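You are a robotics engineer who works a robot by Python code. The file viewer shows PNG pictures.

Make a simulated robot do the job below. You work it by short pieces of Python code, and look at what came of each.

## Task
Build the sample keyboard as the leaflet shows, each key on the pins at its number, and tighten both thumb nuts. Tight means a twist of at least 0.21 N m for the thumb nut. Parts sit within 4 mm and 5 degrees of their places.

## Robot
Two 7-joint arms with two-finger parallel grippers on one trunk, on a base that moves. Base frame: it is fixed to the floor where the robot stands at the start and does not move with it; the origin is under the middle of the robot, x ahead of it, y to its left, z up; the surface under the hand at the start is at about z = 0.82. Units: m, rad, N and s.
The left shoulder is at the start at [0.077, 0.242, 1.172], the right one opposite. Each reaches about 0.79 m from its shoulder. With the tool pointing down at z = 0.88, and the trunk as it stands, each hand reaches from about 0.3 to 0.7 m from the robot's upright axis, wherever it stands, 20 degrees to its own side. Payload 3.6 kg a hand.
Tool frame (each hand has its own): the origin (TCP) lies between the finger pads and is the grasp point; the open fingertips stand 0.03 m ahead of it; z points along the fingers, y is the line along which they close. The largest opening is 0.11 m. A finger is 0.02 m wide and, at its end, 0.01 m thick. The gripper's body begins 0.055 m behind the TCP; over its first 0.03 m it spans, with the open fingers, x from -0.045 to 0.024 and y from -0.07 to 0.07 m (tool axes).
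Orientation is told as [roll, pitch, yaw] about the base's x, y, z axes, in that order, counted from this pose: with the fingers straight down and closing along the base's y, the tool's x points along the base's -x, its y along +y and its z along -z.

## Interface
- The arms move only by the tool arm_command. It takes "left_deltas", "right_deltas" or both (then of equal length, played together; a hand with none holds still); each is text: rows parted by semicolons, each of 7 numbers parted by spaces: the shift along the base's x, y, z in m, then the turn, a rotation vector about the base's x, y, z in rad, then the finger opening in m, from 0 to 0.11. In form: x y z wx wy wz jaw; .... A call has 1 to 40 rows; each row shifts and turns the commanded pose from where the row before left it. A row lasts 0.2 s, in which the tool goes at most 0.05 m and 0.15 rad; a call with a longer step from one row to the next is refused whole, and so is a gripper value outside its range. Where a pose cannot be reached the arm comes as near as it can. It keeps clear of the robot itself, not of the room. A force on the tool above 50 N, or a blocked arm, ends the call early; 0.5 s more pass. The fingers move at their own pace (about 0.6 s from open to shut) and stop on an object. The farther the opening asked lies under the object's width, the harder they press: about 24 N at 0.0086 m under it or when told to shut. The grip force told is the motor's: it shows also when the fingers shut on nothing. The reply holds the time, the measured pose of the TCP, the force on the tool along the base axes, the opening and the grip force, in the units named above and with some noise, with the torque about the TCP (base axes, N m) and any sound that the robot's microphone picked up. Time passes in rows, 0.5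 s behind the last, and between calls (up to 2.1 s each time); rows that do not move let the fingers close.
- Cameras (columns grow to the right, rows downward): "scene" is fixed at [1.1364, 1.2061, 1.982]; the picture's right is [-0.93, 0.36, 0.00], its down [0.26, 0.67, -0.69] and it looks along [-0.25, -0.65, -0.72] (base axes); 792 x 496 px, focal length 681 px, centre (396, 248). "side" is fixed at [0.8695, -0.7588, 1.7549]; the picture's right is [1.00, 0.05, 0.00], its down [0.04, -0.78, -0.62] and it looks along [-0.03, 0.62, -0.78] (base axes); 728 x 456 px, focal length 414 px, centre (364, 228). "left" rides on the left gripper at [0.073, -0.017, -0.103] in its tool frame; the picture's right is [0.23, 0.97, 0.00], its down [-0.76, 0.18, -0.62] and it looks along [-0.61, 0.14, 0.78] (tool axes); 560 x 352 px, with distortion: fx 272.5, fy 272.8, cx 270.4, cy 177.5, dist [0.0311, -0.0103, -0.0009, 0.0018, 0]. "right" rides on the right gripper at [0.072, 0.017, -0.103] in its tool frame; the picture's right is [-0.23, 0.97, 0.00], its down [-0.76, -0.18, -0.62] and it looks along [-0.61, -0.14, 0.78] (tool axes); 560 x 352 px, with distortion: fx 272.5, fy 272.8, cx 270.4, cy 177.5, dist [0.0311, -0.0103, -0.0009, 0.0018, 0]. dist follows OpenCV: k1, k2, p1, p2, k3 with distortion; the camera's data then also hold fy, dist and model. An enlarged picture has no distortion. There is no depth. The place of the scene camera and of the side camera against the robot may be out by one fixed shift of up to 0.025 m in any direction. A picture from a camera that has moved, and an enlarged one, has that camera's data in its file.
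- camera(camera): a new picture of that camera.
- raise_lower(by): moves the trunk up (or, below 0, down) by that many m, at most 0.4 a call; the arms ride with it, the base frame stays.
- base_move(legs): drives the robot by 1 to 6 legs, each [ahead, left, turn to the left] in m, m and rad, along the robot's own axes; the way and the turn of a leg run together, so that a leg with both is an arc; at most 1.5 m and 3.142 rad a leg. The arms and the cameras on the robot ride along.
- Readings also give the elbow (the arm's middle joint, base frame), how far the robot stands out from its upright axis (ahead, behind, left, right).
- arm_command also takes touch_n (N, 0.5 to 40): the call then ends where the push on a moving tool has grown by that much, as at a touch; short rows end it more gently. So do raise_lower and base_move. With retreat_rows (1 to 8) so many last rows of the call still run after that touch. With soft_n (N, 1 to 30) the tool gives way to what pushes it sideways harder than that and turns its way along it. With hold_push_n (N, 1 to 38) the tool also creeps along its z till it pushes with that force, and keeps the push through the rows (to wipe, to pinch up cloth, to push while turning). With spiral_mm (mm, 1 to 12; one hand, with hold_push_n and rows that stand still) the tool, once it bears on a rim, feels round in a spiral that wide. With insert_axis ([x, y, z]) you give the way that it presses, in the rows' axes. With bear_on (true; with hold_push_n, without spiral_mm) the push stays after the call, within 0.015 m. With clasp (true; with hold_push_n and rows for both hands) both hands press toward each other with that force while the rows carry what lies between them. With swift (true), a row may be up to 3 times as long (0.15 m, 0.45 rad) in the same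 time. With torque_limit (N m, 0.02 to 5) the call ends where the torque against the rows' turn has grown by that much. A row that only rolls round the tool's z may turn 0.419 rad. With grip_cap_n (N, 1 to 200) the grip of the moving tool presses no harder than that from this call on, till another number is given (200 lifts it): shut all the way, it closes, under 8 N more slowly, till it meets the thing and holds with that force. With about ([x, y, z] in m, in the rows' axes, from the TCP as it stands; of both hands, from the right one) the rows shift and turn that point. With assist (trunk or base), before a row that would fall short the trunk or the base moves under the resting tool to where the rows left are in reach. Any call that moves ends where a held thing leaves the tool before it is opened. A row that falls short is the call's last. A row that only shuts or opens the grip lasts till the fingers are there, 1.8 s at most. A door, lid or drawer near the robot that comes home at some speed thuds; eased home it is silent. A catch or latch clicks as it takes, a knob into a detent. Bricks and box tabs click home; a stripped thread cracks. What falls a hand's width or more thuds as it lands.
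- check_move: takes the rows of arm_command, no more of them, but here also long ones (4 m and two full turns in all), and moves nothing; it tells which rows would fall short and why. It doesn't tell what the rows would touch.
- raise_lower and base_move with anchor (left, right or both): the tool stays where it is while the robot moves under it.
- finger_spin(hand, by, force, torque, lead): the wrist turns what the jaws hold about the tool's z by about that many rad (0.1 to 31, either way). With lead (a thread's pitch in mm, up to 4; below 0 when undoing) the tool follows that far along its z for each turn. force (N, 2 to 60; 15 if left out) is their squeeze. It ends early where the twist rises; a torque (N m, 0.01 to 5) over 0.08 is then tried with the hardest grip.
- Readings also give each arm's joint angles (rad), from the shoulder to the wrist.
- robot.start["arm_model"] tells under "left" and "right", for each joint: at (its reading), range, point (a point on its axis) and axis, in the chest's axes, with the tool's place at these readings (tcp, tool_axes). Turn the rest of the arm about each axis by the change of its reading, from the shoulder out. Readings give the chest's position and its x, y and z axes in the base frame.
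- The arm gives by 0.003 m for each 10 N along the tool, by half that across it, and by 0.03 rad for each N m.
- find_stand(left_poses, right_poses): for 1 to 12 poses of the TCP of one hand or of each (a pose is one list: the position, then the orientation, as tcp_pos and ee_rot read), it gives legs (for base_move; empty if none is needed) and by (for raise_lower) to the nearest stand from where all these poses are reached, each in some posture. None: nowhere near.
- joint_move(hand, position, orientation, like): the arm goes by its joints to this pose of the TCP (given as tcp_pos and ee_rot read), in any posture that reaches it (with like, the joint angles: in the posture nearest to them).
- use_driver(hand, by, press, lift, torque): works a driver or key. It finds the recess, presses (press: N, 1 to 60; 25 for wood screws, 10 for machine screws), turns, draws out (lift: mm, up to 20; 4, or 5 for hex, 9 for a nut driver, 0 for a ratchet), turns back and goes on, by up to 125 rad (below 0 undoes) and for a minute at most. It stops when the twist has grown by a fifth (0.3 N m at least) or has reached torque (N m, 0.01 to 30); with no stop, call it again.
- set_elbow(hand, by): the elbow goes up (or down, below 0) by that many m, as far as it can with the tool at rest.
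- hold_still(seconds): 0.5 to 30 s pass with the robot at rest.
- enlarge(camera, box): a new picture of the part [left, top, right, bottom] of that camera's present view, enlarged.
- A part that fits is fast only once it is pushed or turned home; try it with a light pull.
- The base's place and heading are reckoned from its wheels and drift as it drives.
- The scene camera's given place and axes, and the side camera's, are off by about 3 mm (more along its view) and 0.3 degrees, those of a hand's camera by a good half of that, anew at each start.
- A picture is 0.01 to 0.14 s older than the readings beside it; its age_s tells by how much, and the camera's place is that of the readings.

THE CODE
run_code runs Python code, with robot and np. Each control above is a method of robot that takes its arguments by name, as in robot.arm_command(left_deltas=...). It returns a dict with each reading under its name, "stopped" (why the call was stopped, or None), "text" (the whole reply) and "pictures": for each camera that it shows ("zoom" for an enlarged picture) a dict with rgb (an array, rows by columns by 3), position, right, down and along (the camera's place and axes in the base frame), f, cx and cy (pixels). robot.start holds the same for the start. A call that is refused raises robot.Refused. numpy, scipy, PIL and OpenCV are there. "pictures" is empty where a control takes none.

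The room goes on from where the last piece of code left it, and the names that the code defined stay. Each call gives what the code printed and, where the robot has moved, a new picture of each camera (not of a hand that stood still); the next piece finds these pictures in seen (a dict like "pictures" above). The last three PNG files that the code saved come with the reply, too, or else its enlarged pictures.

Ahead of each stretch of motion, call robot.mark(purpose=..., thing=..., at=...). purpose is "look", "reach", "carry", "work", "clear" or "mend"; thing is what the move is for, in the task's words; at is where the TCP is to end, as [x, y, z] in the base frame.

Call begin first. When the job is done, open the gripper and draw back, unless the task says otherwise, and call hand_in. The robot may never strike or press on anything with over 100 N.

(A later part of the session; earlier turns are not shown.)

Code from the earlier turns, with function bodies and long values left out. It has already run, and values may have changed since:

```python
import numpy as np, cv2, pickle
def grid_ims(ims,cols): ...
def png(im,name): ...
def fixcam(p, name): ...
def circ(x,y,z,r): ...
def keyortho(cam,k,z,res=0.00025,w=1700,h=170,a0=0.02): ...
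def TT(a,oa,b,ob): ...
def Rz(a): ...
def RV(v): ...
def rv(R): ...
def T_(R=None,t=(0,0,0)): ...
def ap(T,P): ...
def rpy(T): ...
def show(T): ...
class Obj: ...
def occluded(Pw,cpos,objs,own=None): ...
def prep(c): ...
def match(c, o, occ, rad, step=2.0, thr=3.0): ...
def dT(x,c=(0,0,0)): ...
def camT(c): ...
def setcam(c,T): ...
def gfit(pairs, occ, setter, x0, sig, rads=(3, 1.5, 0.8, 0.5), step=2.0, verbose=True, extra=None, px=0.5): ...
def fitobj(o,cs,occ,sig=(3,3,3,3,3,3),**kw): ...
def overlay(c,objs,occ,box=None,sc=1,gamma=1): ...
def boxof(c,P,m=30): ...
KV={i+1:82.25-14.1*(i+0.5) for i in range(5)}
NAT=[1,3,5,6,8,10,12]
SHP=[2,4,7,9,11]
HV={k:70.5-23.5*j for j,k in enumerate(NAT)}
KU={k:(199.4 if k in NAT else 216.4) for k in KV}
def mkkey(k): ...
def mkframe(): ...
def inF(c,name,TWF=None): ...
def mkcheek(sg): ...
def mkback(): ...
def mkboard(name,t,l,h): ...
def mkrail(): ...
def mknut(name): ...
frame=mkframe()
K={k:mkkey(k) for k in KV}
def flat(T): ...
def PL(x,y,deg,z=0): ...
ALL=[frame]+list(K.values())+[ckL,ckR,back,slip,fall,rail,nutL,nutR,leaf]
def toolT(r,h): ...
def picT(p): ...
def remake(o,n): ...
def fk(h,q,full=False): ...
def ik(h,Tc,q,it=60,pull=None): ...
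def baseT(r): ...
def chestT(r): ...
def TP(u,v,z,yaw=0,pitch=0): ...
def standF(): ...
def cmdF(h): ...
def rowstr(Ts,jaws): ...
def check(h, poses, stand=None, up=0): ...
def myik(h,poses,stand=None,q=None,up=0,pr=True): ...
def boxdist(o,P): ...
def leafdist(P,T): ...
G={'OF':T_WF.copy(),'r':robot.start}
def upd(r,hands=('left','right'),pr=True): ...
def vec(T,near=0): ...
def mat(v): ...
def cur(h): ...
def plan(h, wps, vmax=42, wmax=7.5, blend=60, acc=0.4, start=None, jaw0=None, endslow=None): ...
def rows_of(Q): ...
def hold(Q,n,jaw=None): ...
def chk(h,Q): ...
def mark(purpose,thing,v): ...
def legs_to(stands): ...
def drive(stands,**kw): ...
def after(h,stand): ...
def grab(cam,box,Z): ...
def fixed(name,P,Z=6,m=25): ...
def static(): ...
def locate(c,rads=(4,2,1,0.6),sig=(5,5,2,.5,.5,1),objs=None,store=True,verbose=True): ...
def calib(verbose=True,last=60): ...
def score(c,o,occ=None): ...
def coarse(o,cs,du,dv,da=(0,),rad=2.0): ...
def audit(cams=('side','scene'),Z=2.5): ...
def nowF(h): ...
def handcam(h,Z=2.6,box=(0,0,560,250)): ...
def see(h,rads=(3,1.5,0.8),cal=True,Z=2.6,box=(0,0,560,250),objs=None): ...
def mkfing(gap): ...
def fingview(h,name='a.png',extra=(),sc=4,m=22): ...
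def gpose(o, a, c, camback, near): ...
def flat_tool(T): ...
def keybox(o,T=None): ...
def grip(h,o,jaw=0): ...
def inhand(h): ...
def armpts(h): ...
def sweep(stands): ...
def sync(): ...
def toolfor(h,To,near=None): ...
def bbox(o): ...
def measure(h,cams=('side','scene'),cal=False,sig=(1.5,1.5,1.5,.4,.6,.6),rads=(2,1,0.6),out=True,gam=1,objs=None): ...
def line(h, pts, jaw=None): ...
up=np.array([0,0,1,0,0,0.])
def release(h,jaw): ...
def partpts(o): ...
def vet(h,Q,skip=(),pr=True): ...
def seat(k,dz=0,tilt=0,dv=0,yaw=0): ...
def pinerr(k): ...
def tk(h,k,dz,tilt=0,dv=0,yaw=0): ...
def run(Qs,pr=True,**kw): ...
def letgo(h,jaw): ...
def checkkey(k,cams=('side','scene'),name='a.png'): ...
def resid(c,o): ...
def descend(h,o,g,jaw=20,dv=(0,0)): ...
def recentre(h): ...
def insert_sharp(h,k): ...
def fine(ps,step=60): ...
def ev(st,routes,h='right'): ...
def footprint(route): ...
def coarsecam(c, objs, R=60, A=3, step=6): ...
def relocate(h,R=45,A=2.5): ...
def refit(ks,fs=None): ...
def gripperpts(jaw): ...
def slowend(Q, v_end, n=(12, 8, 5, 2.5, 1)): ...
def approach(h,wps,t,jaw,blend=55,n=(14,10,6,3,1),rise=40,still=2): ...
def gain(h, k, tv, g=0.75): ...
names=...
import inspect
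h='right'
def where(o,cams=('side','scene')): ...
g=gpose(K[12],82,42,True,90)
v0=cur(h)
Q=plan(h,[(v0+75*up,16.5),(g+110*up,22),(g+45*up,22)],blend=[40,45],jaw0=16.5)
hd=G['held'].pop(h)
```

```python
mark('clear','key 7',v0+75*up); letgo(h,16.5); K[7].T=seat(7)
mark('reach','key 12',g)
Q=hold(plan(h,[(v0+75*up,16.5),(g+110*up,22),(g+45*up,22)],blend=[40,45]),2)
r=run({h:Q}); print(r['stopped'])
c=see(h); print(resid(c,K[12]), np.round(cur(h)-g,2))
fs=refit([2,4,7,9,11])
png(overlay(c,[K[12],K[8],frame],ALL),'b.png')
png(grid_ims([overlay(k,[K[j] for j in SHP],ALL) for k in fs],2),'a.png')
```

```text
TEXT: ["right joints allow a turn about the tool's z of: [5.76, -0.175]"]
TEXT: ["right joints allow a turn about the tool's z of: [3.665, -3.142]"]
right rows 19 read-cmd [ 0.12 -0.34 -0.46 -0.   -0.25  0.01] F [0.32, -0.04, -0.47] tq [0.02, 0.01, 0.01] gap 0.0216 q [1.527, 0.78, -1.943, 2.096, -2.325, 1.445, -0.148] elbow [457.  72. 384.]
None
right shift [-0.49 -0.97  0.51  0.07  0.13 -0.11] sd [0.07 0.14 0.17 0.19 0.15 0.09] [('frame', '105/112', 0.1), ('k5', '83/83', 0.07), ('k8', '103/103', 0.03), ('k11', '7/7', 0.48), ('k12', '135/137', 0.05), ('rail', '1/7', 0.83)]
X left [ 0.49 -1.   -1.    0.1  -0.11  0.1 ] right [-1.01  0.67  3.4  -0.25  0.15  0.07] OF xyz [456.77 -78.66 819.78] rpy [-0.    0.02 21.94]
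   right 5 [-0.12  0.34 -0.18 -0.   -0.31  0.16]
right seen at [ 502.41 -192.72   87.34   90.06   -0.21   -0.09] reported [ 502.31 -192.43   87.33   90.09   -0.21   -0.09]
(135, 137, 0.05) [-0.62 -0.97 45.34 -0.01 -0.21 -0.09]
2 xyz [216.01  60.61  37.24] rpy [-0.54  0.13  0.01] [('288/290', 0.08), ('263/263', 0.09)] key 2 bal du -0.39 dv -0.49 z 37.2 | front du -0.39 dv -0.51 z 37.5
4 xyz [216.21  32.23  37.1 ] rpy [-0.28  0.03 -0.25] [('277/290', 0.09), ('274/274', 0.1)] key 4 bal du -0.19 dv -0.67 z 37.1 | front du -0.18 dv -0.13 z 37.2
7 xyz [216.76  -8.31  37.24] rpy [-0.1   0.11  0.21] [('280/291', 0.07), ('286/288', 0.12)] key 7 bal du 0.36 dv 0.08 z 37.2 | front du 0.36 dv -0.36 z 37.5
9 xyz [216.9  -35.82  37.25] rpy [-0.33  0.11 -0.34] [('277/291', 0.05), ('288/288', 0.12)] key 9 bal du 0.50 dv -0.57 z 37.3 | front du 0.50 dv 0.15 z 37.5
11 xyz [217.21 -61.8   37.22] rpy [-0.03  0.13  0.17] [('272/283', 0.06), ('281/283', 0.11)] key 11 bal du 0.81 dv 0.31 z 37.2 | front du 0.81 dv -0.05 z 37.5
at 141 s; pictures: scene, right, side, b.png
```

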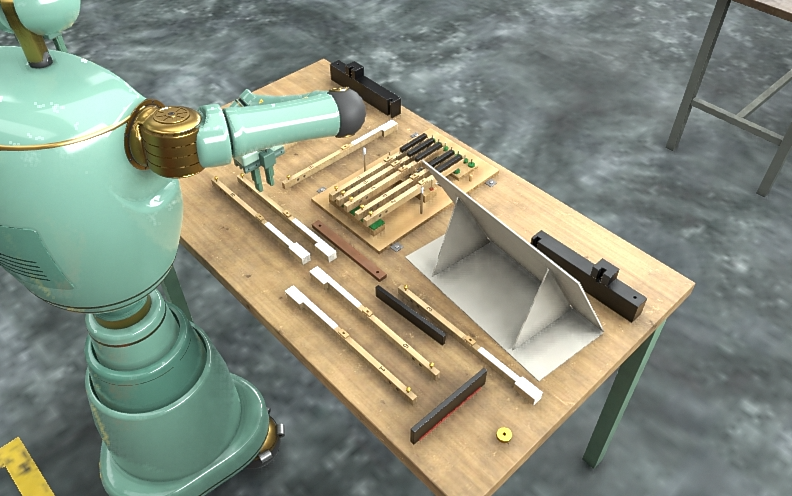

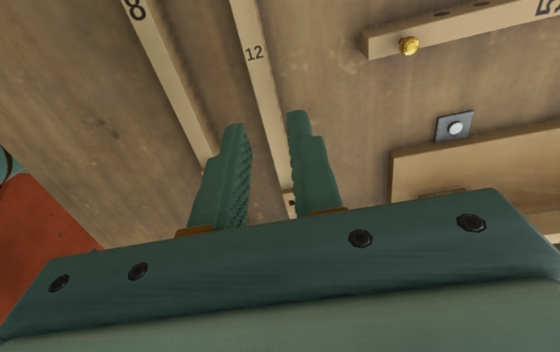

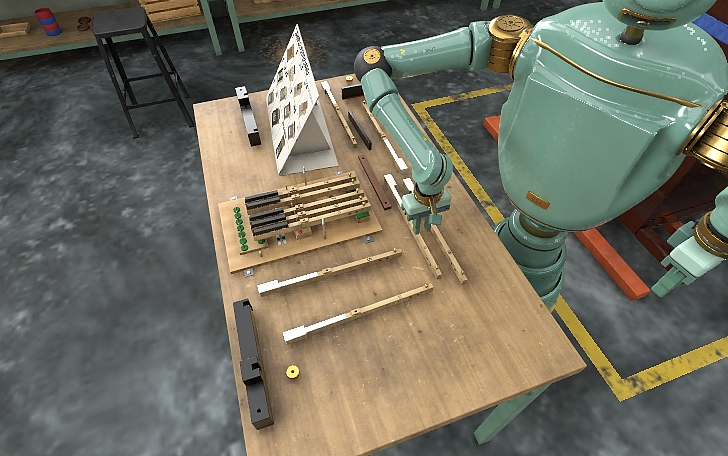

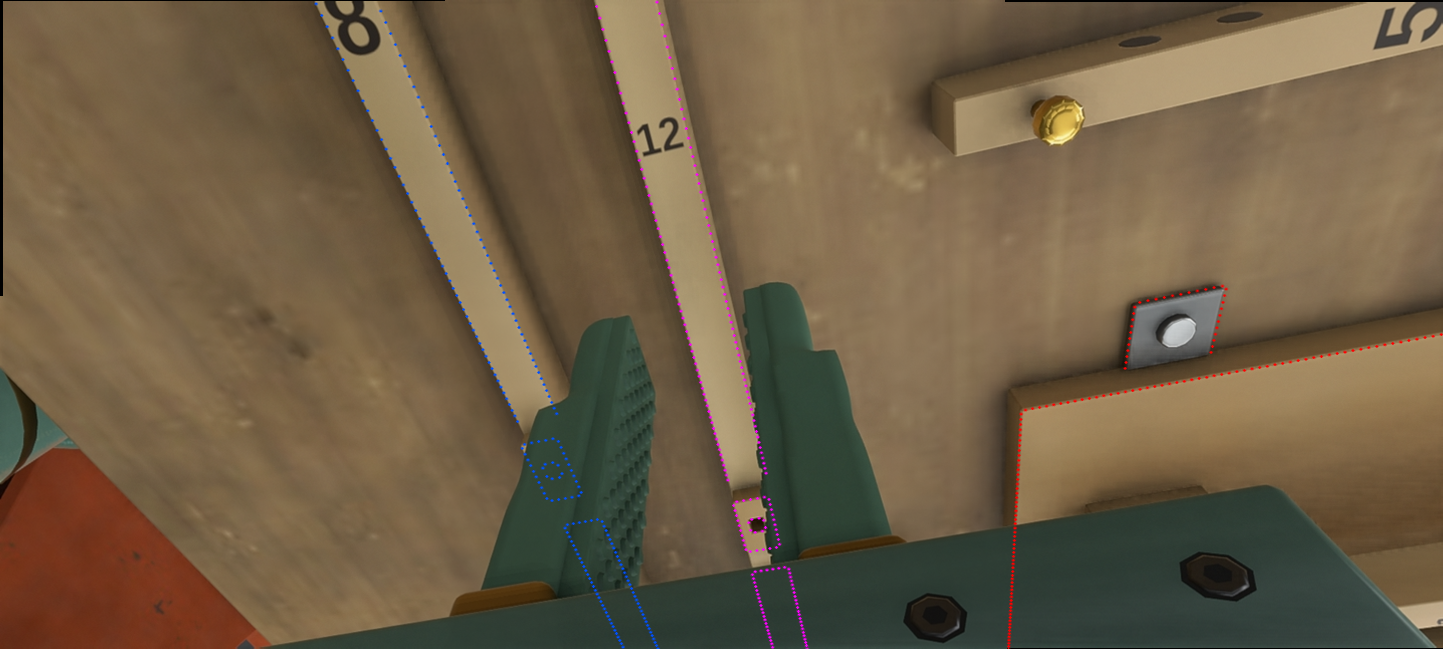

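```python
k=12; o=K[k]
c=descend(h,o,g,22)
r=grip(h,o); recentre(h); print(inhand(h))
v0=cur(h); t=toolfor(h,seat(k,38),180); print(np.round(t,1))
Q=approach(h,[(v0+125*up,0)],t,0,blend=60,n=(8,5,2.5,1),rise=32)
vet(h,Q); print(np.round(Q[:,:4],0))
```

```text
right shift [-0.01 -0.03  0.04  0.    0.02 -0.03] sd [0.06 0.12 0.14 0.1  0.09 0.06] [('frame', '109/112', 0.16), ('k5', '83/83', 0.19), ('k8', '103/103', 0.06), ('k11', '8/8', 0.12), ('k12', '136/137', 0.03)]
right seen at [ 502.42 -192.76   87.38   90.04   -0.21   -0.08] reported [ 502.31 -192.43   87.33   90.09   -0.21   -0.09]
k12 match 136 137 0.04
TEXT: ["right joints allow a turn about the tool's z of: [3.491, -3.142]"]
right rows 6 read-cmd [-0.28  1.03  0.59 -0.06  0.27  0.21] F [0.0, -0.4, 0.5] tq [0.0, 0.01, -0.01] gap 0.0216 q [1.428, 0.742, -1.97, 2.007, -2.393, 1.374, -0.122] elbow [461.  66. 359.]
right shift [-0.5   0.16 -0.19  0.03  0.03  0.01] sd [0.07 0.14 0.14 0.11 0.1  0.08] [('frame', '62/73', 0.22), ('k5', '57/57', 0.06), ('k8', '106/116', 0.05), ('k12', '112/115', 0.06)]
right seen at [ 502.53 -191.6    41.81   90.01    0.29    0.23] reported [ 502.66 -190.39   42.55   90.05    0.27    0.19]
match 115 115 0.09 err [-0.5   0.16 -0.19 -0.06  0.29  0.23]
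TEXT: ["right joints allow a turn about the tool's z of: [3.491, -3.142]"]
gap 0.0114 23.4 F [-0.9, 0.0, -0.9]
tool in part: xyz [81.84  0.   41.81] rpy [ 0.    0.29 -0.  ]
[281.2 -75.5 116.7 180.    0.    0.3]
arm-leaf 129 130 135 145 158 163 164 166 167 165 162 159 155 151 148 145 137 128 125 123 122 121 121 121
grip-obj 32k8 32k8 42k8 74k8 105k5 109k5 106k5 106k5 101k11 88k11 79k11 75k11 75k11 69frame 57frame 47frame 28frame 13frame 10frame 10frame 10frame 10frame 10frame 10frame
part-leaf 279 274 263 244 207 166 138 120 111 120 138 166 197 224 248 259 257 257 258 258 258 258 258 258
part-obj 20rail 20rail 29k8 58k10 89k2 62k2 53k4 53k9 49frame 43frame 57frame 48frame 38frame 33frame 32frame 32frame 22frame 18frame 12k11 8k11 6k11 5k11 5k11 5k11
part-chest 223 222 220 217 222 231 232 232 233 236 241 247 257 269 284 301 320 323 323 324 324 324 324 324
every row is in reach j7 [-0.12 -2.61] j4 [1.4  2.17]
[[ 503. -192.   42.   90.]
 [ 503. -192.   51.   90.]
 [ 503. -192.   77.   90.]
 [ 502. -191.  118.   90.]
 [ 494. -187.  156.   94.]
 [ 476. -178.  167.  101.]
 [ 458. -168.  166.  108.]
 [ 441. -159.  166.  115.]
 [ 423. -150.  166.  122.]
 [ 405. -141.  166.  130.]
 [ 388. -131.  166.  137.]
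 [ 370. -122.  166.  144.]
 [ 352. -113.  166.  151.]
 [ 334. -103.  166.  158.]
 [ 317.  -94.  165.  166.]
 [ 299.  -85.  165.  173.]
 [ 282.  -76.  151.  179.]
 [ 281.  -76.  133.  180.]
 [ 281.  -76.  125.  180.]
 [ 281.  -76.  120.  180.]
 [ 281.  -76.  118.  180.]
 [ 281.  -76.  117.  180.]
 [ 281.  -76.  117.  180.]
 [ 281.  -76.  117.  180.]]
at 144 s; pictures: scene, right, side, 827_zoom.png, 828_zoom.png, 829_zoom.png
```

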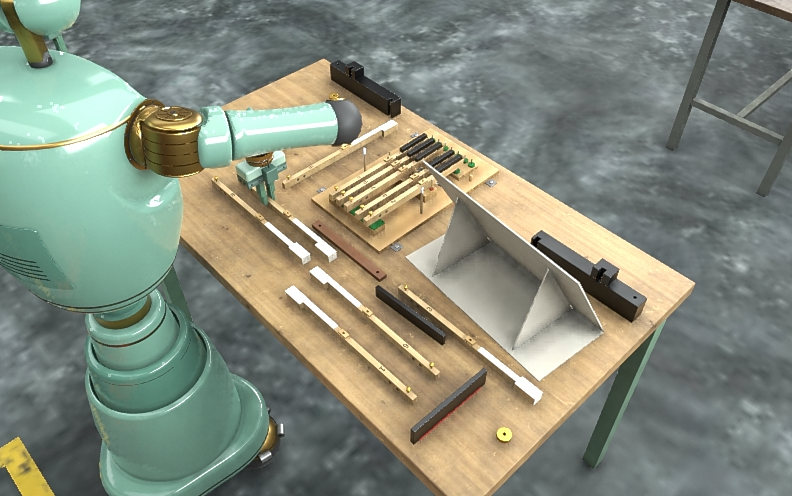

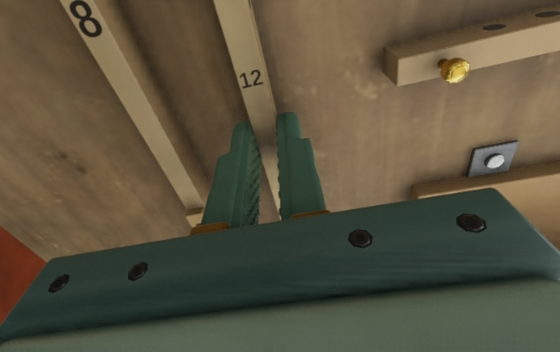

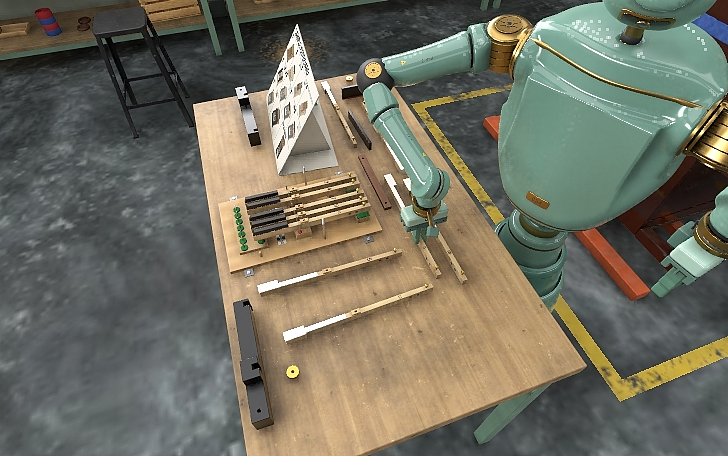

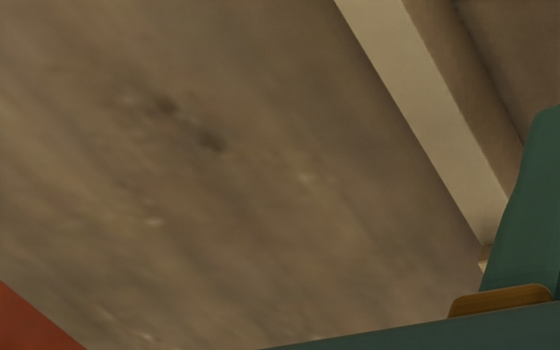

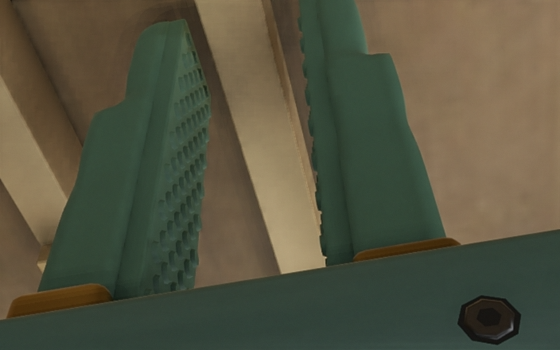

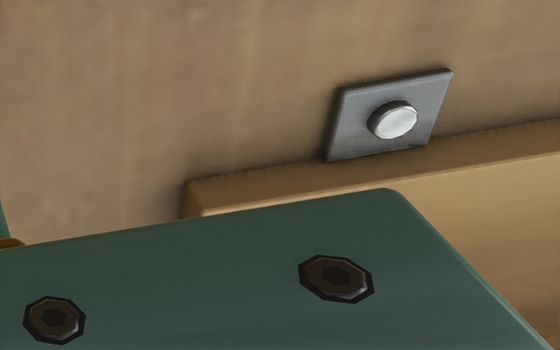

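```python
mark('carry','key 12',tk(h,k,6))
r=run({h:Q}); print(r['stopped'])
c,fs=measure(h); pinerr(k)
```

```text
TEXT: ["right joints allow a turn about the tool's z of: [5.76, -0.349]"]
right rows 23 read-cmd [ 0.21 -0.4   0.26  0.17 -0.06 -0.34] F [0.29, 0.19, -0.89] tq [0.01, -0.03, -0.01] gap 0.0114 q [1.723, 0.906, -2.075, 1.393, -1.817, 1.323, -2.623] elbow [467. 112. 426.]
None
right shift [-0.68  0.14  0.53 -0.1  -0.02  0.03] sd [0.09 0.03 0.05 0.03 0.07 0.04] [('frame', '265/298', 0.07), ('k2', '159/161', 0.07), ('k4', '181/181', 0.06), ('k5', '165/171', 0.11), ('k7', '141/151', 0.05), ('k9', '92/95', 0.04), ('k11', '57/64', 0.06), ('ckR', '9/9', 0.19)]
right seen at [280.55 -75.31 117.24 180.19  -0.11  -0.06] reported [281.52 -74.52 117.5  180.22  -0.08  -0.09]
[('side', 'k12', '343/367', 0.09), ('scene', 'k12', '353/353', 0.13), ('right', 'k12', '75/82', 0.12)] sd [0.09 0.05 0.07 0.36 0.05 0.04]
k12 by hand xyz [198.96 -75.66  74.93] rpy [-0.11 -0.35  0.19] | fitted xyz [198.62 -75.71  75.45] rpy [-0.27 -0.31  0.18]
tool in part: xyz [82.15 -0.05 41.36] rpy [0.16 0.24 0.01]
key 12 bal du -0.78 dv -0.17 z 75.4 | front du -0.79 dv -0.65 z 74.6
at 148 s; pictures: scene, right, side, b.png, a.png
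```

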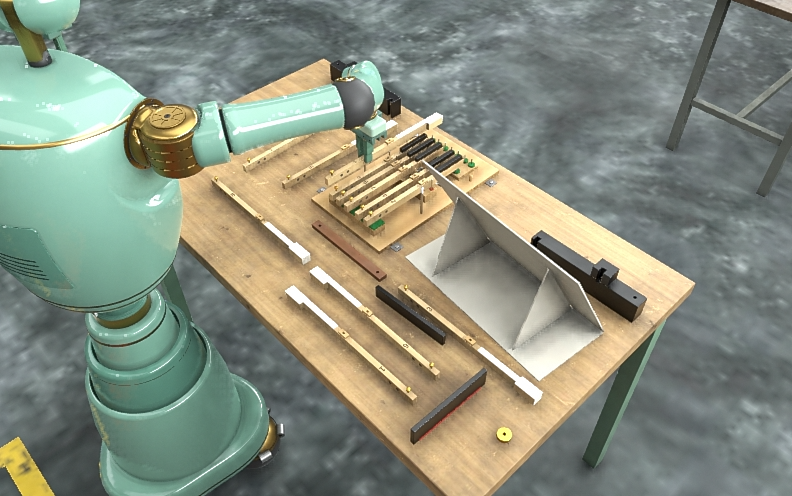

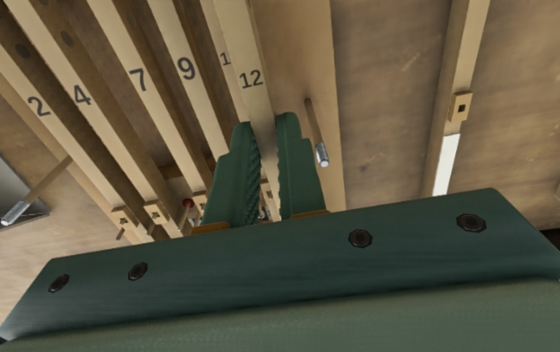

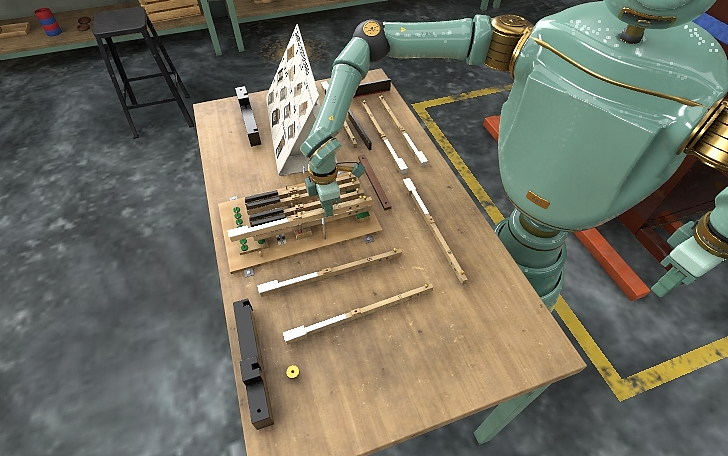

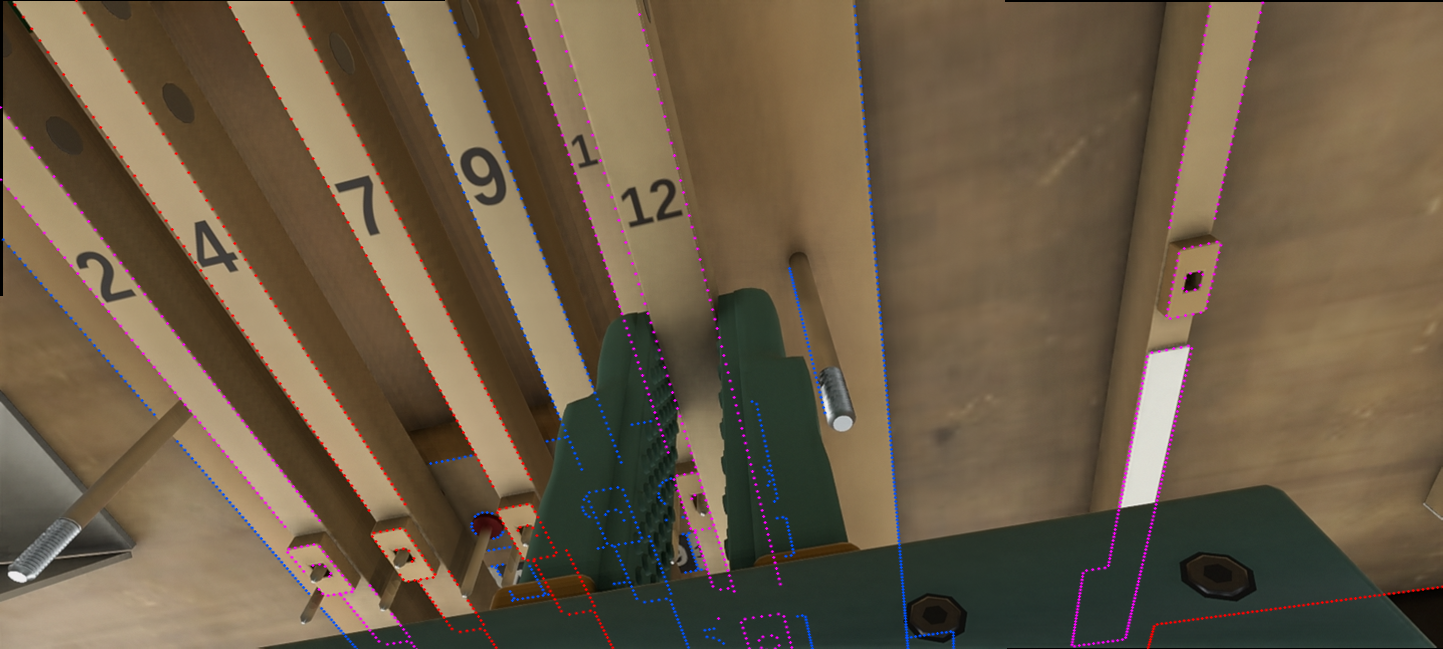

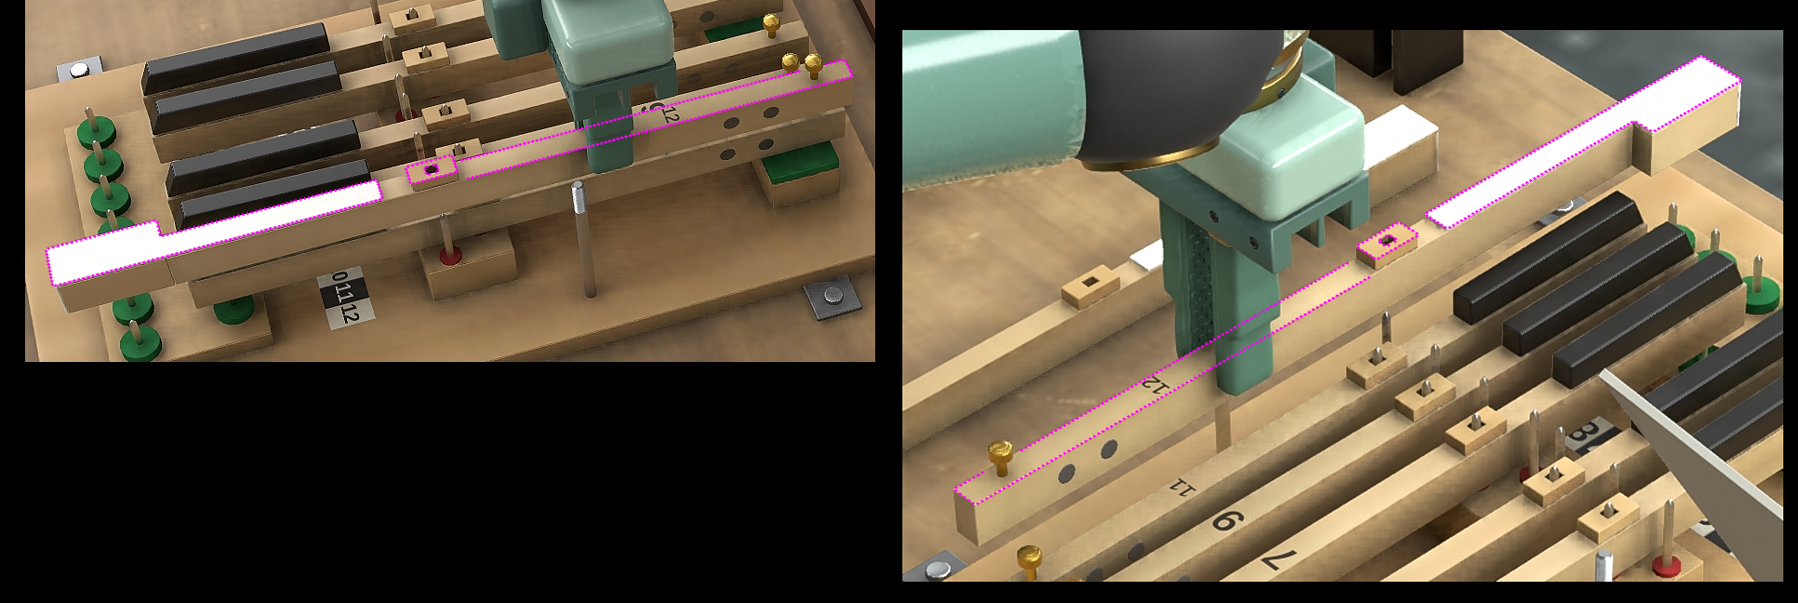

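```python
def nat1(h,k,bias=0,z=25):
    # onto the balance pin; bias: mm at the front toward +v
    y=-np.degrees(bias/151)
    f=lambda dz,tl: tk(h,k,dz,tl,0,y)
    tv=f(33.5,0.4)
    Q=hold(line(h,[(tv,2),(f(29,0.5),3),(f(z,0.6),2)]),2)
    mark('work','key %d'%k,tk(h,k,7,2)); r=run({h:Q},touch_n=4.0); print('stopped',r['stopped'])
    c,fs=measure(h); pinerr(k); return r
r=nat1(h,k,-0.3)
```

```text
TEXT: ["right joints allow a turn about the tool's z of: [5.76, -0.349]"]
right rows 9 read-cmd [ 1.97  0.52  0.59 -0.01 -0.01  0.6 ] F [-0.31, -0.26, -0.41] tq [0.04, -0.01, 0.02] gap 0.0114 q [1.691, 0.895, -2.075, 1.382, -1.826, 1.293, -2.604] elbow [464. 108. 422.]
stopped None
right shift [ 0.47  0.3  -0.47  0.14 -0.02  0.07] sd [0.09 0.03 0.04 0.03 0.07 0.04] [('frame', '213/240', 0.08), ('k2', '137/140', 0.06), ('k4', '167/167', 0.06), ('k5', '152/158', 0.07), ('k7', '142/157', 0.04), ('k9', '90/93', 0.04), ('k11', '54/55', 0.04), ('ckR', '5/5', 0.39)]
right seen at [281.57 -75.23 103.64 180.15   0.23   0.23] reported [284.06 -74.11 104.96 180.14   0.19   0.22]
[('side', 'k12', '368/368', 0.08), ('scene', 'k12', '354/354', 0.11), ('right', 'k12', '76/78', 0.13)] sd [0.09 0.05 0.06 0.36 0.05 0.04]
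k12 by hand xyz [199.43 -75.33  62.27] rpy [ 0.07 -0.01  0.14] | fitted xyz [199.4  -75.44  62.2 ] rpy [-0.06 -0.05  0.16]
tool in part: xyz [82.21 -0.06 41.37] rpy [ 0.29  0.28 -0.01]
key 12 bal du 0.00 dv 0.10 z 62.2 | front du -0.01 dv -0.31 z 62.1
at 150 s; pictures: scene, right, side, b.png, a.png
```

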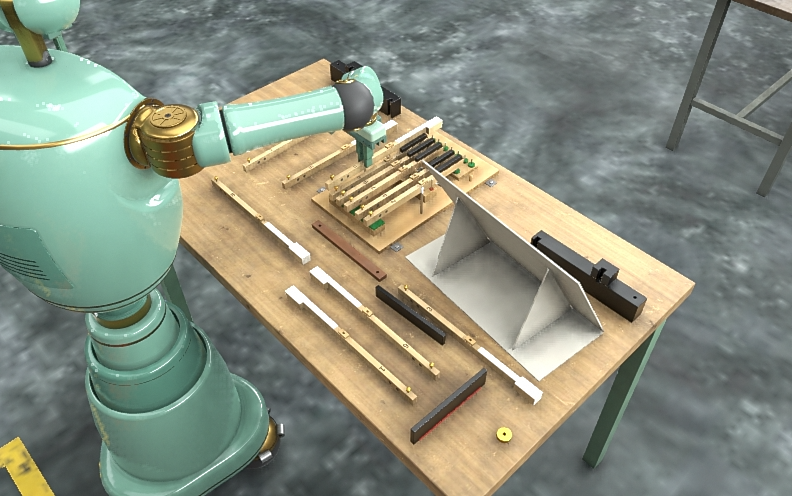

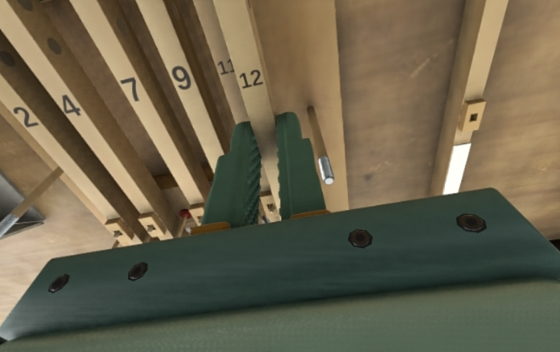

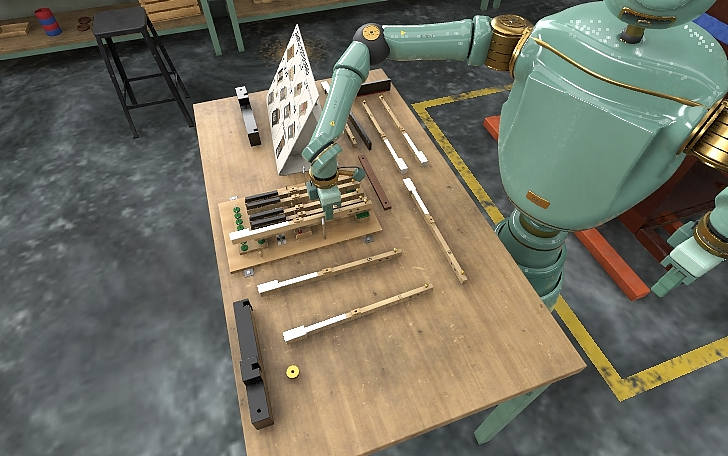

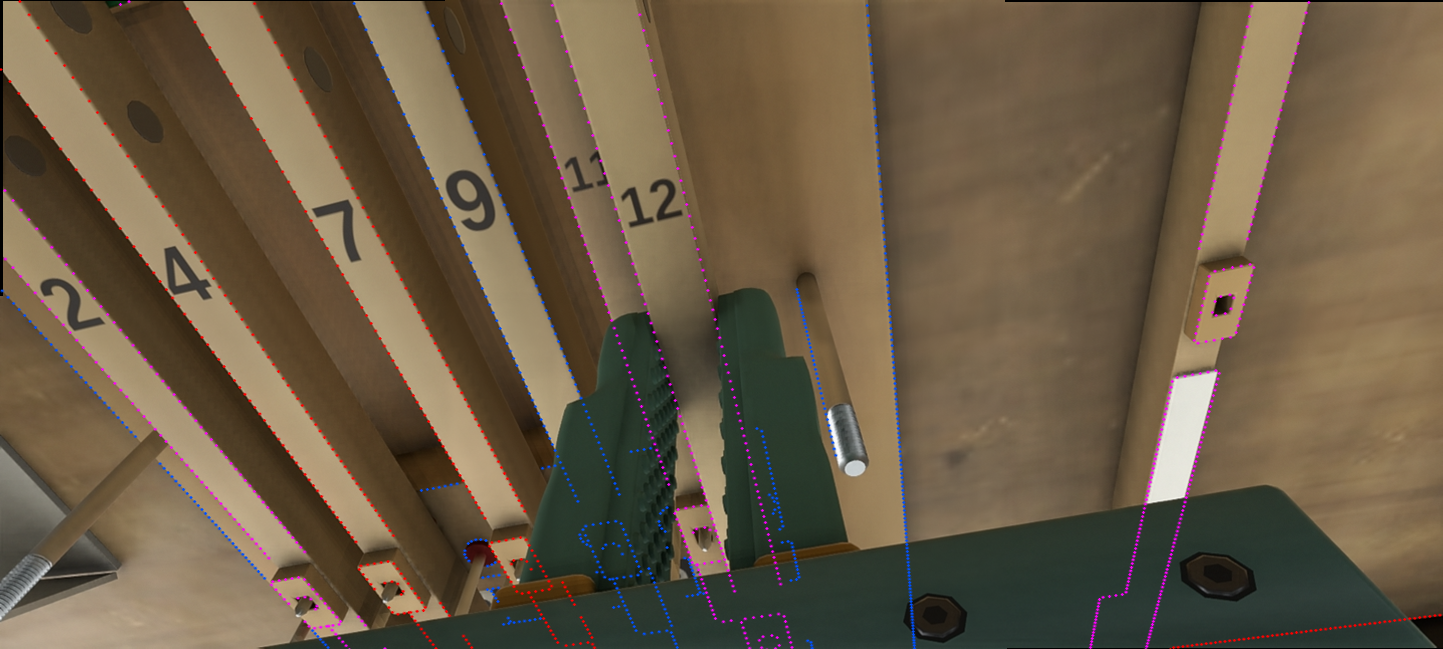

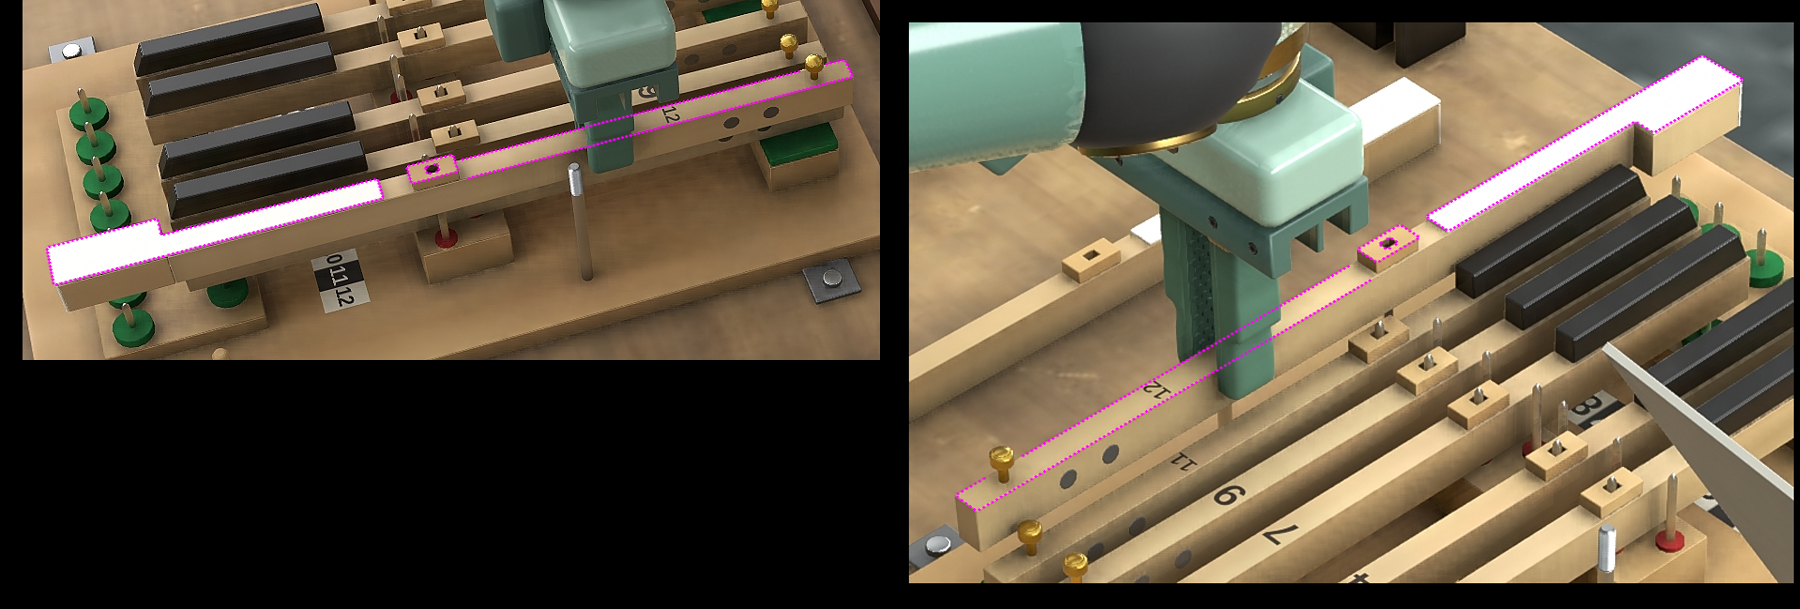

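```python
def nat2(h,k,bias=0,tilt=1.9,zend=7.3,meas=True):
    y=-np.degrees(bias/151)
    def f(dz,tl,yy=y):
        T=seat(k,dz,tl,0,yy); T[0,3]+=0.2*tl; return toolfor(h,T)
    Q=hold(line(h,[(f(20,tilt*0.8),3),(f(13,tilt),3),(f(zend,tilt,y*0.5),4)]),2)
    mark('work','key %d'%k,f(zend,tilt)); r=run({h:Q},touch_n=4.5); print('stopped',r['stopped'],r['text'][-200:] if r['stopped'] else '')
    if meas: c,fs=measure(h); pinerr(k)
    return r
r=nat2(h,k,-0.2)
```

```text
TEXT: ["right joints allow a turn about the tool's z of: [5.76, -0.349]"]
right rows 12 read-cmd [-1.22  0.53 -0.66  0.07  0.19 -0.61] F [0.48, 0.08, -0.54] tq [0.05, -0.01, 0.0] gap 0.0114 q [1.644, 0.859, -2.065, 1.299, -1.775, 1.302, -2.665] elbow [464.  97. 412.]
stopped None 
right shift [-0.35 -0.08  0.36 -0.26  0.03  0.01] sd [0.09 0.04 0.04 0.04 0.08 0.05] [('frame', '176/198', 0.06), ('k2', '99/100', 0.06), ('k4', '134/134', 0.07), ('k5', '131/144', 0.06), ('k7', '134/140', 0.04), ('k9', '89/95', 0.04), ('k11', '44/45', 0.08), ('back', '6/6', 0.02)]
right seen at [280.24 -75.47  88.62 180.11   0.33  -2.21] reported [281.85 -73.9   88.92 180.1    0.44  -2.24]
[('side', 'k12', '356/359', 0.11), ('scene', 'k12', '302/302', 0.06), ('right', 'k12', '77/79', 0.12)] sd [0.1  0.05 0.06 0.36 0.05 0.04]
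k12 by hand xyz [199.91 -75.54  43.72] rpy [ 0.04 -2.49  0.11] | fitted xyz [199.99 -75.63  43.74] rpy [-0.03 -2.5   0.16]
tool in part: xyz [82.14 -0.08 41.34] rpy [ 0.36  0.3  -0.05]
key 12 bal du 0.59 dv -0.10 z 43.7 | front du 0.72 dv -0.51 z 37.1
at 153 s; pictures: scene, right, side, b.png, a.png
```

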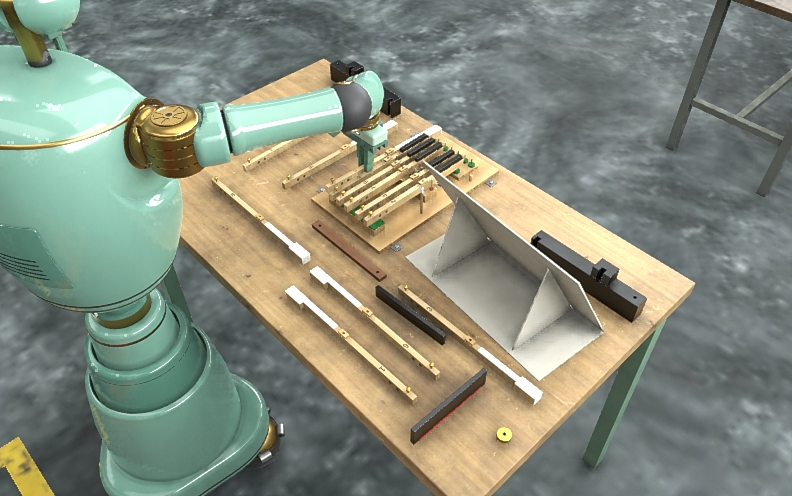

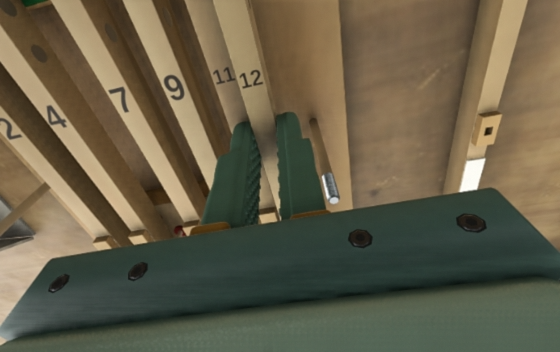

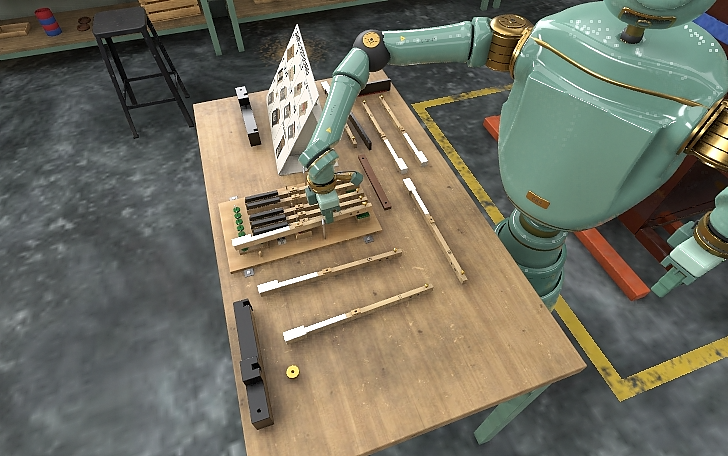

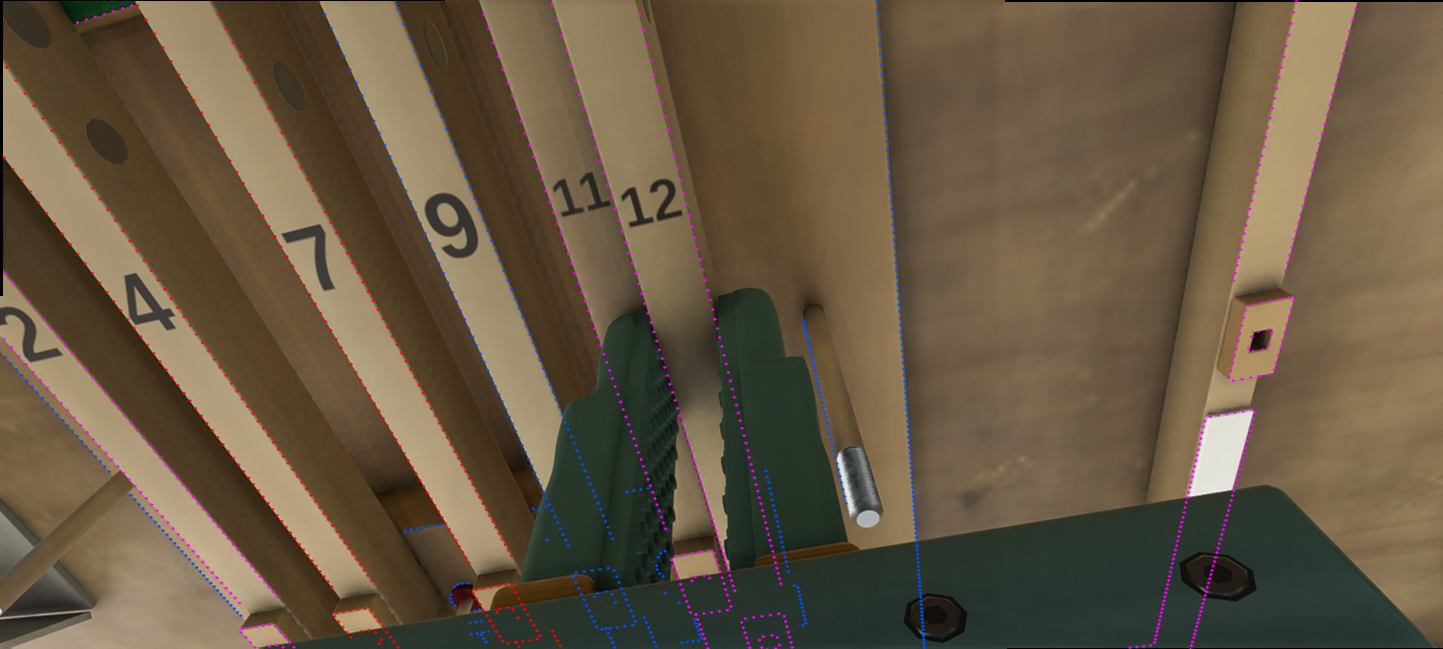

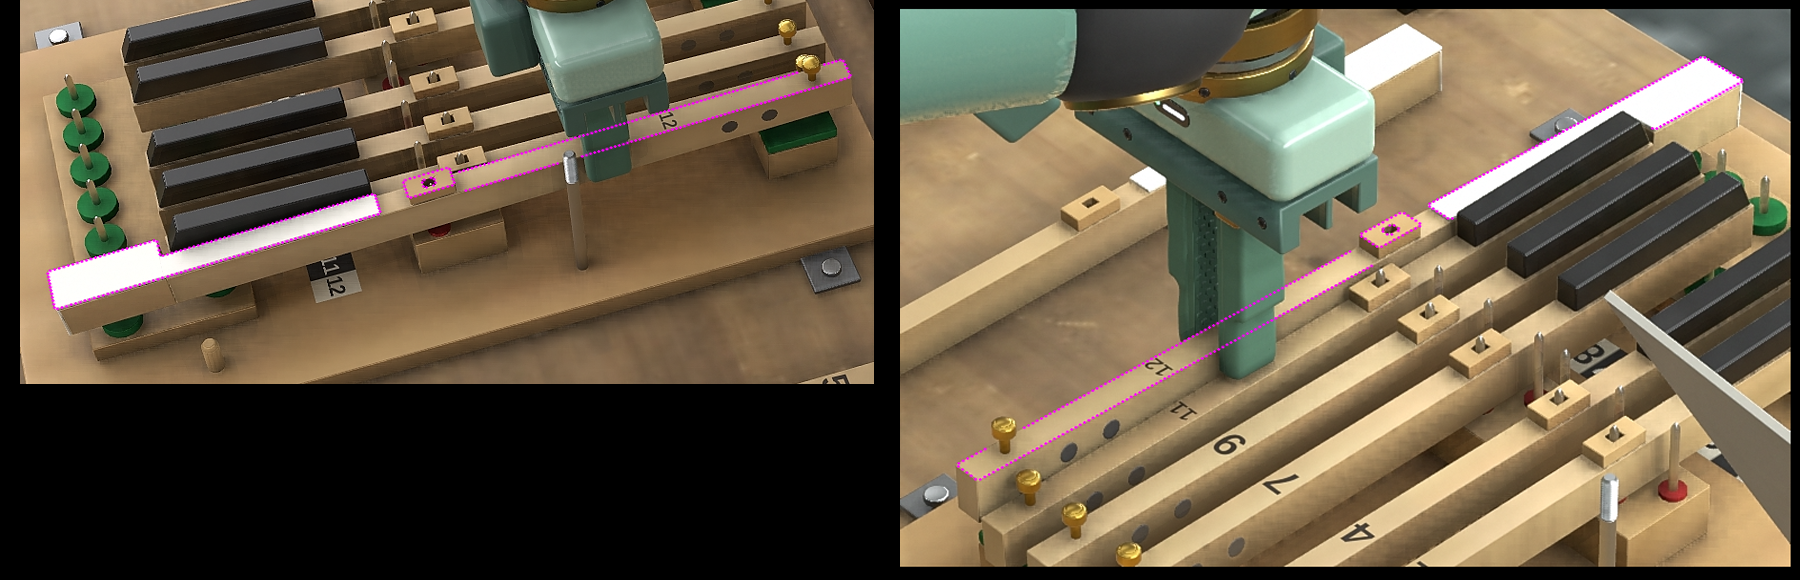

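```python
def onward(h,k,k2,cb,near,via=(),zt=150,blend=None):
    v0=cur(h); o=K[k2]; g=gpose(o,82,42,cb,near)
    top=np.r_[v0[:2],zt,v0[3],0,0]
    mark('clear','key %d'%k,top); letgo(h,17); K[k].T=seat(k)
    mark('reach','key %d'%k2,g)
    wps=[(top,17)]+[(np.array(w,float),22) for w in via]+[(g+100*up,22),(g+45*up,22)]
    Q=hold(plan(h,wps,blend=blend or [25]+[70]*len(via)+[45]),2)
    vet(h,Q)
    r=run({h:Q}); print(r['stopped'])
    c=see(h); print(resid(c,o), np.round(cur(h)-g,2))
    fs=refit([k]+[j for j in (k-1,k+1) if j in SHP])
    png(overlay(c,[o,frame],ALL),'b.png')
    png(grid_ims([overlay(q,[K[k]],ALL) for q in fs],2),'a.png')
    return g
g=onward(h,12,10,True,180)
```

```text
TEXT: ["right joints allow a turn about the tool's z of: [5.76, -0.349]"]
arm-leaf 116 119 128 148 168 184 198 218 243 264 267 267 267 266
grip-obj 1k11 8frame 8frame 28frame 37frame 69frame 96k5 97k5 94k10 73k10 47k10 37k10 37k10 37k10
every row is in reach j7 [-2.67 -2.33] j4 [1.02 1.44]
TEXT: ["right joints allow a turn about the tool's z of: [5.585, -0.698]"]
right rows 13 read-cmd [ 0.54  0.14 -1.46 -0.09  0.01  0.2 ] F [0.01, 0.0, -0.17] tq [-0.01, -0.05, -0.01] gap 0.0212 q [1.564, 0.215, -1.984, 1.026, -1.812, 1.358, -2.314] elbow [467. -99. 390.]
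None
right shift [ 0.91 -0.41 -2.21  0.67 -0.13 -0.36] sd [0.38 0.07 0.27 0.15 0.2  0.14] [('frame', '57/60', 0.11), ('k5', '180/184', 0.1), ('k10', '133/137', 0.09)]
X left [ 0.49 -1.   -1.    0.1  -0.11  0.1 ] right [-1.03  0.67  3.4  -0.25  0.15  0.07] OF xyz [456.83 -78.69 819.91] rpy [-0.02  0.02 21.95]
   right 5 [ 0.71  0.1   0.37 -0.45  0.06  0.31]
right seen at [ 351.43 -341.38   85.5   182.04    0.08    0.18] reported [ 351.24 -341.38   85.16  182.11    0.14    0.16]
(134, 139, 0.05) [ 1.78 -0.45 43.5  -0.19  0.08  0.18]
12 xyz [199.86 -75.86  36.98] rpy [-0.19 -0.1  -0.01] [('380/382', 0.11), ('320/320', 0.12)] key 12 bal du 0.46 dv -0.32 z 37.0 | front du 0.46 dv -0.30 z 36.7
11 xyz [217.17 -62.36  37.21] rpy [-0.03  0.13 -0.21] [('233/246', 0.08), ('288/288', 0.08)] key 11 bal du 0.77 dv -0.25 z 37.2 | front du 0.77 dv 0.20 z 37.5
at 157 s; pictures: scene, right, side, b.png
```

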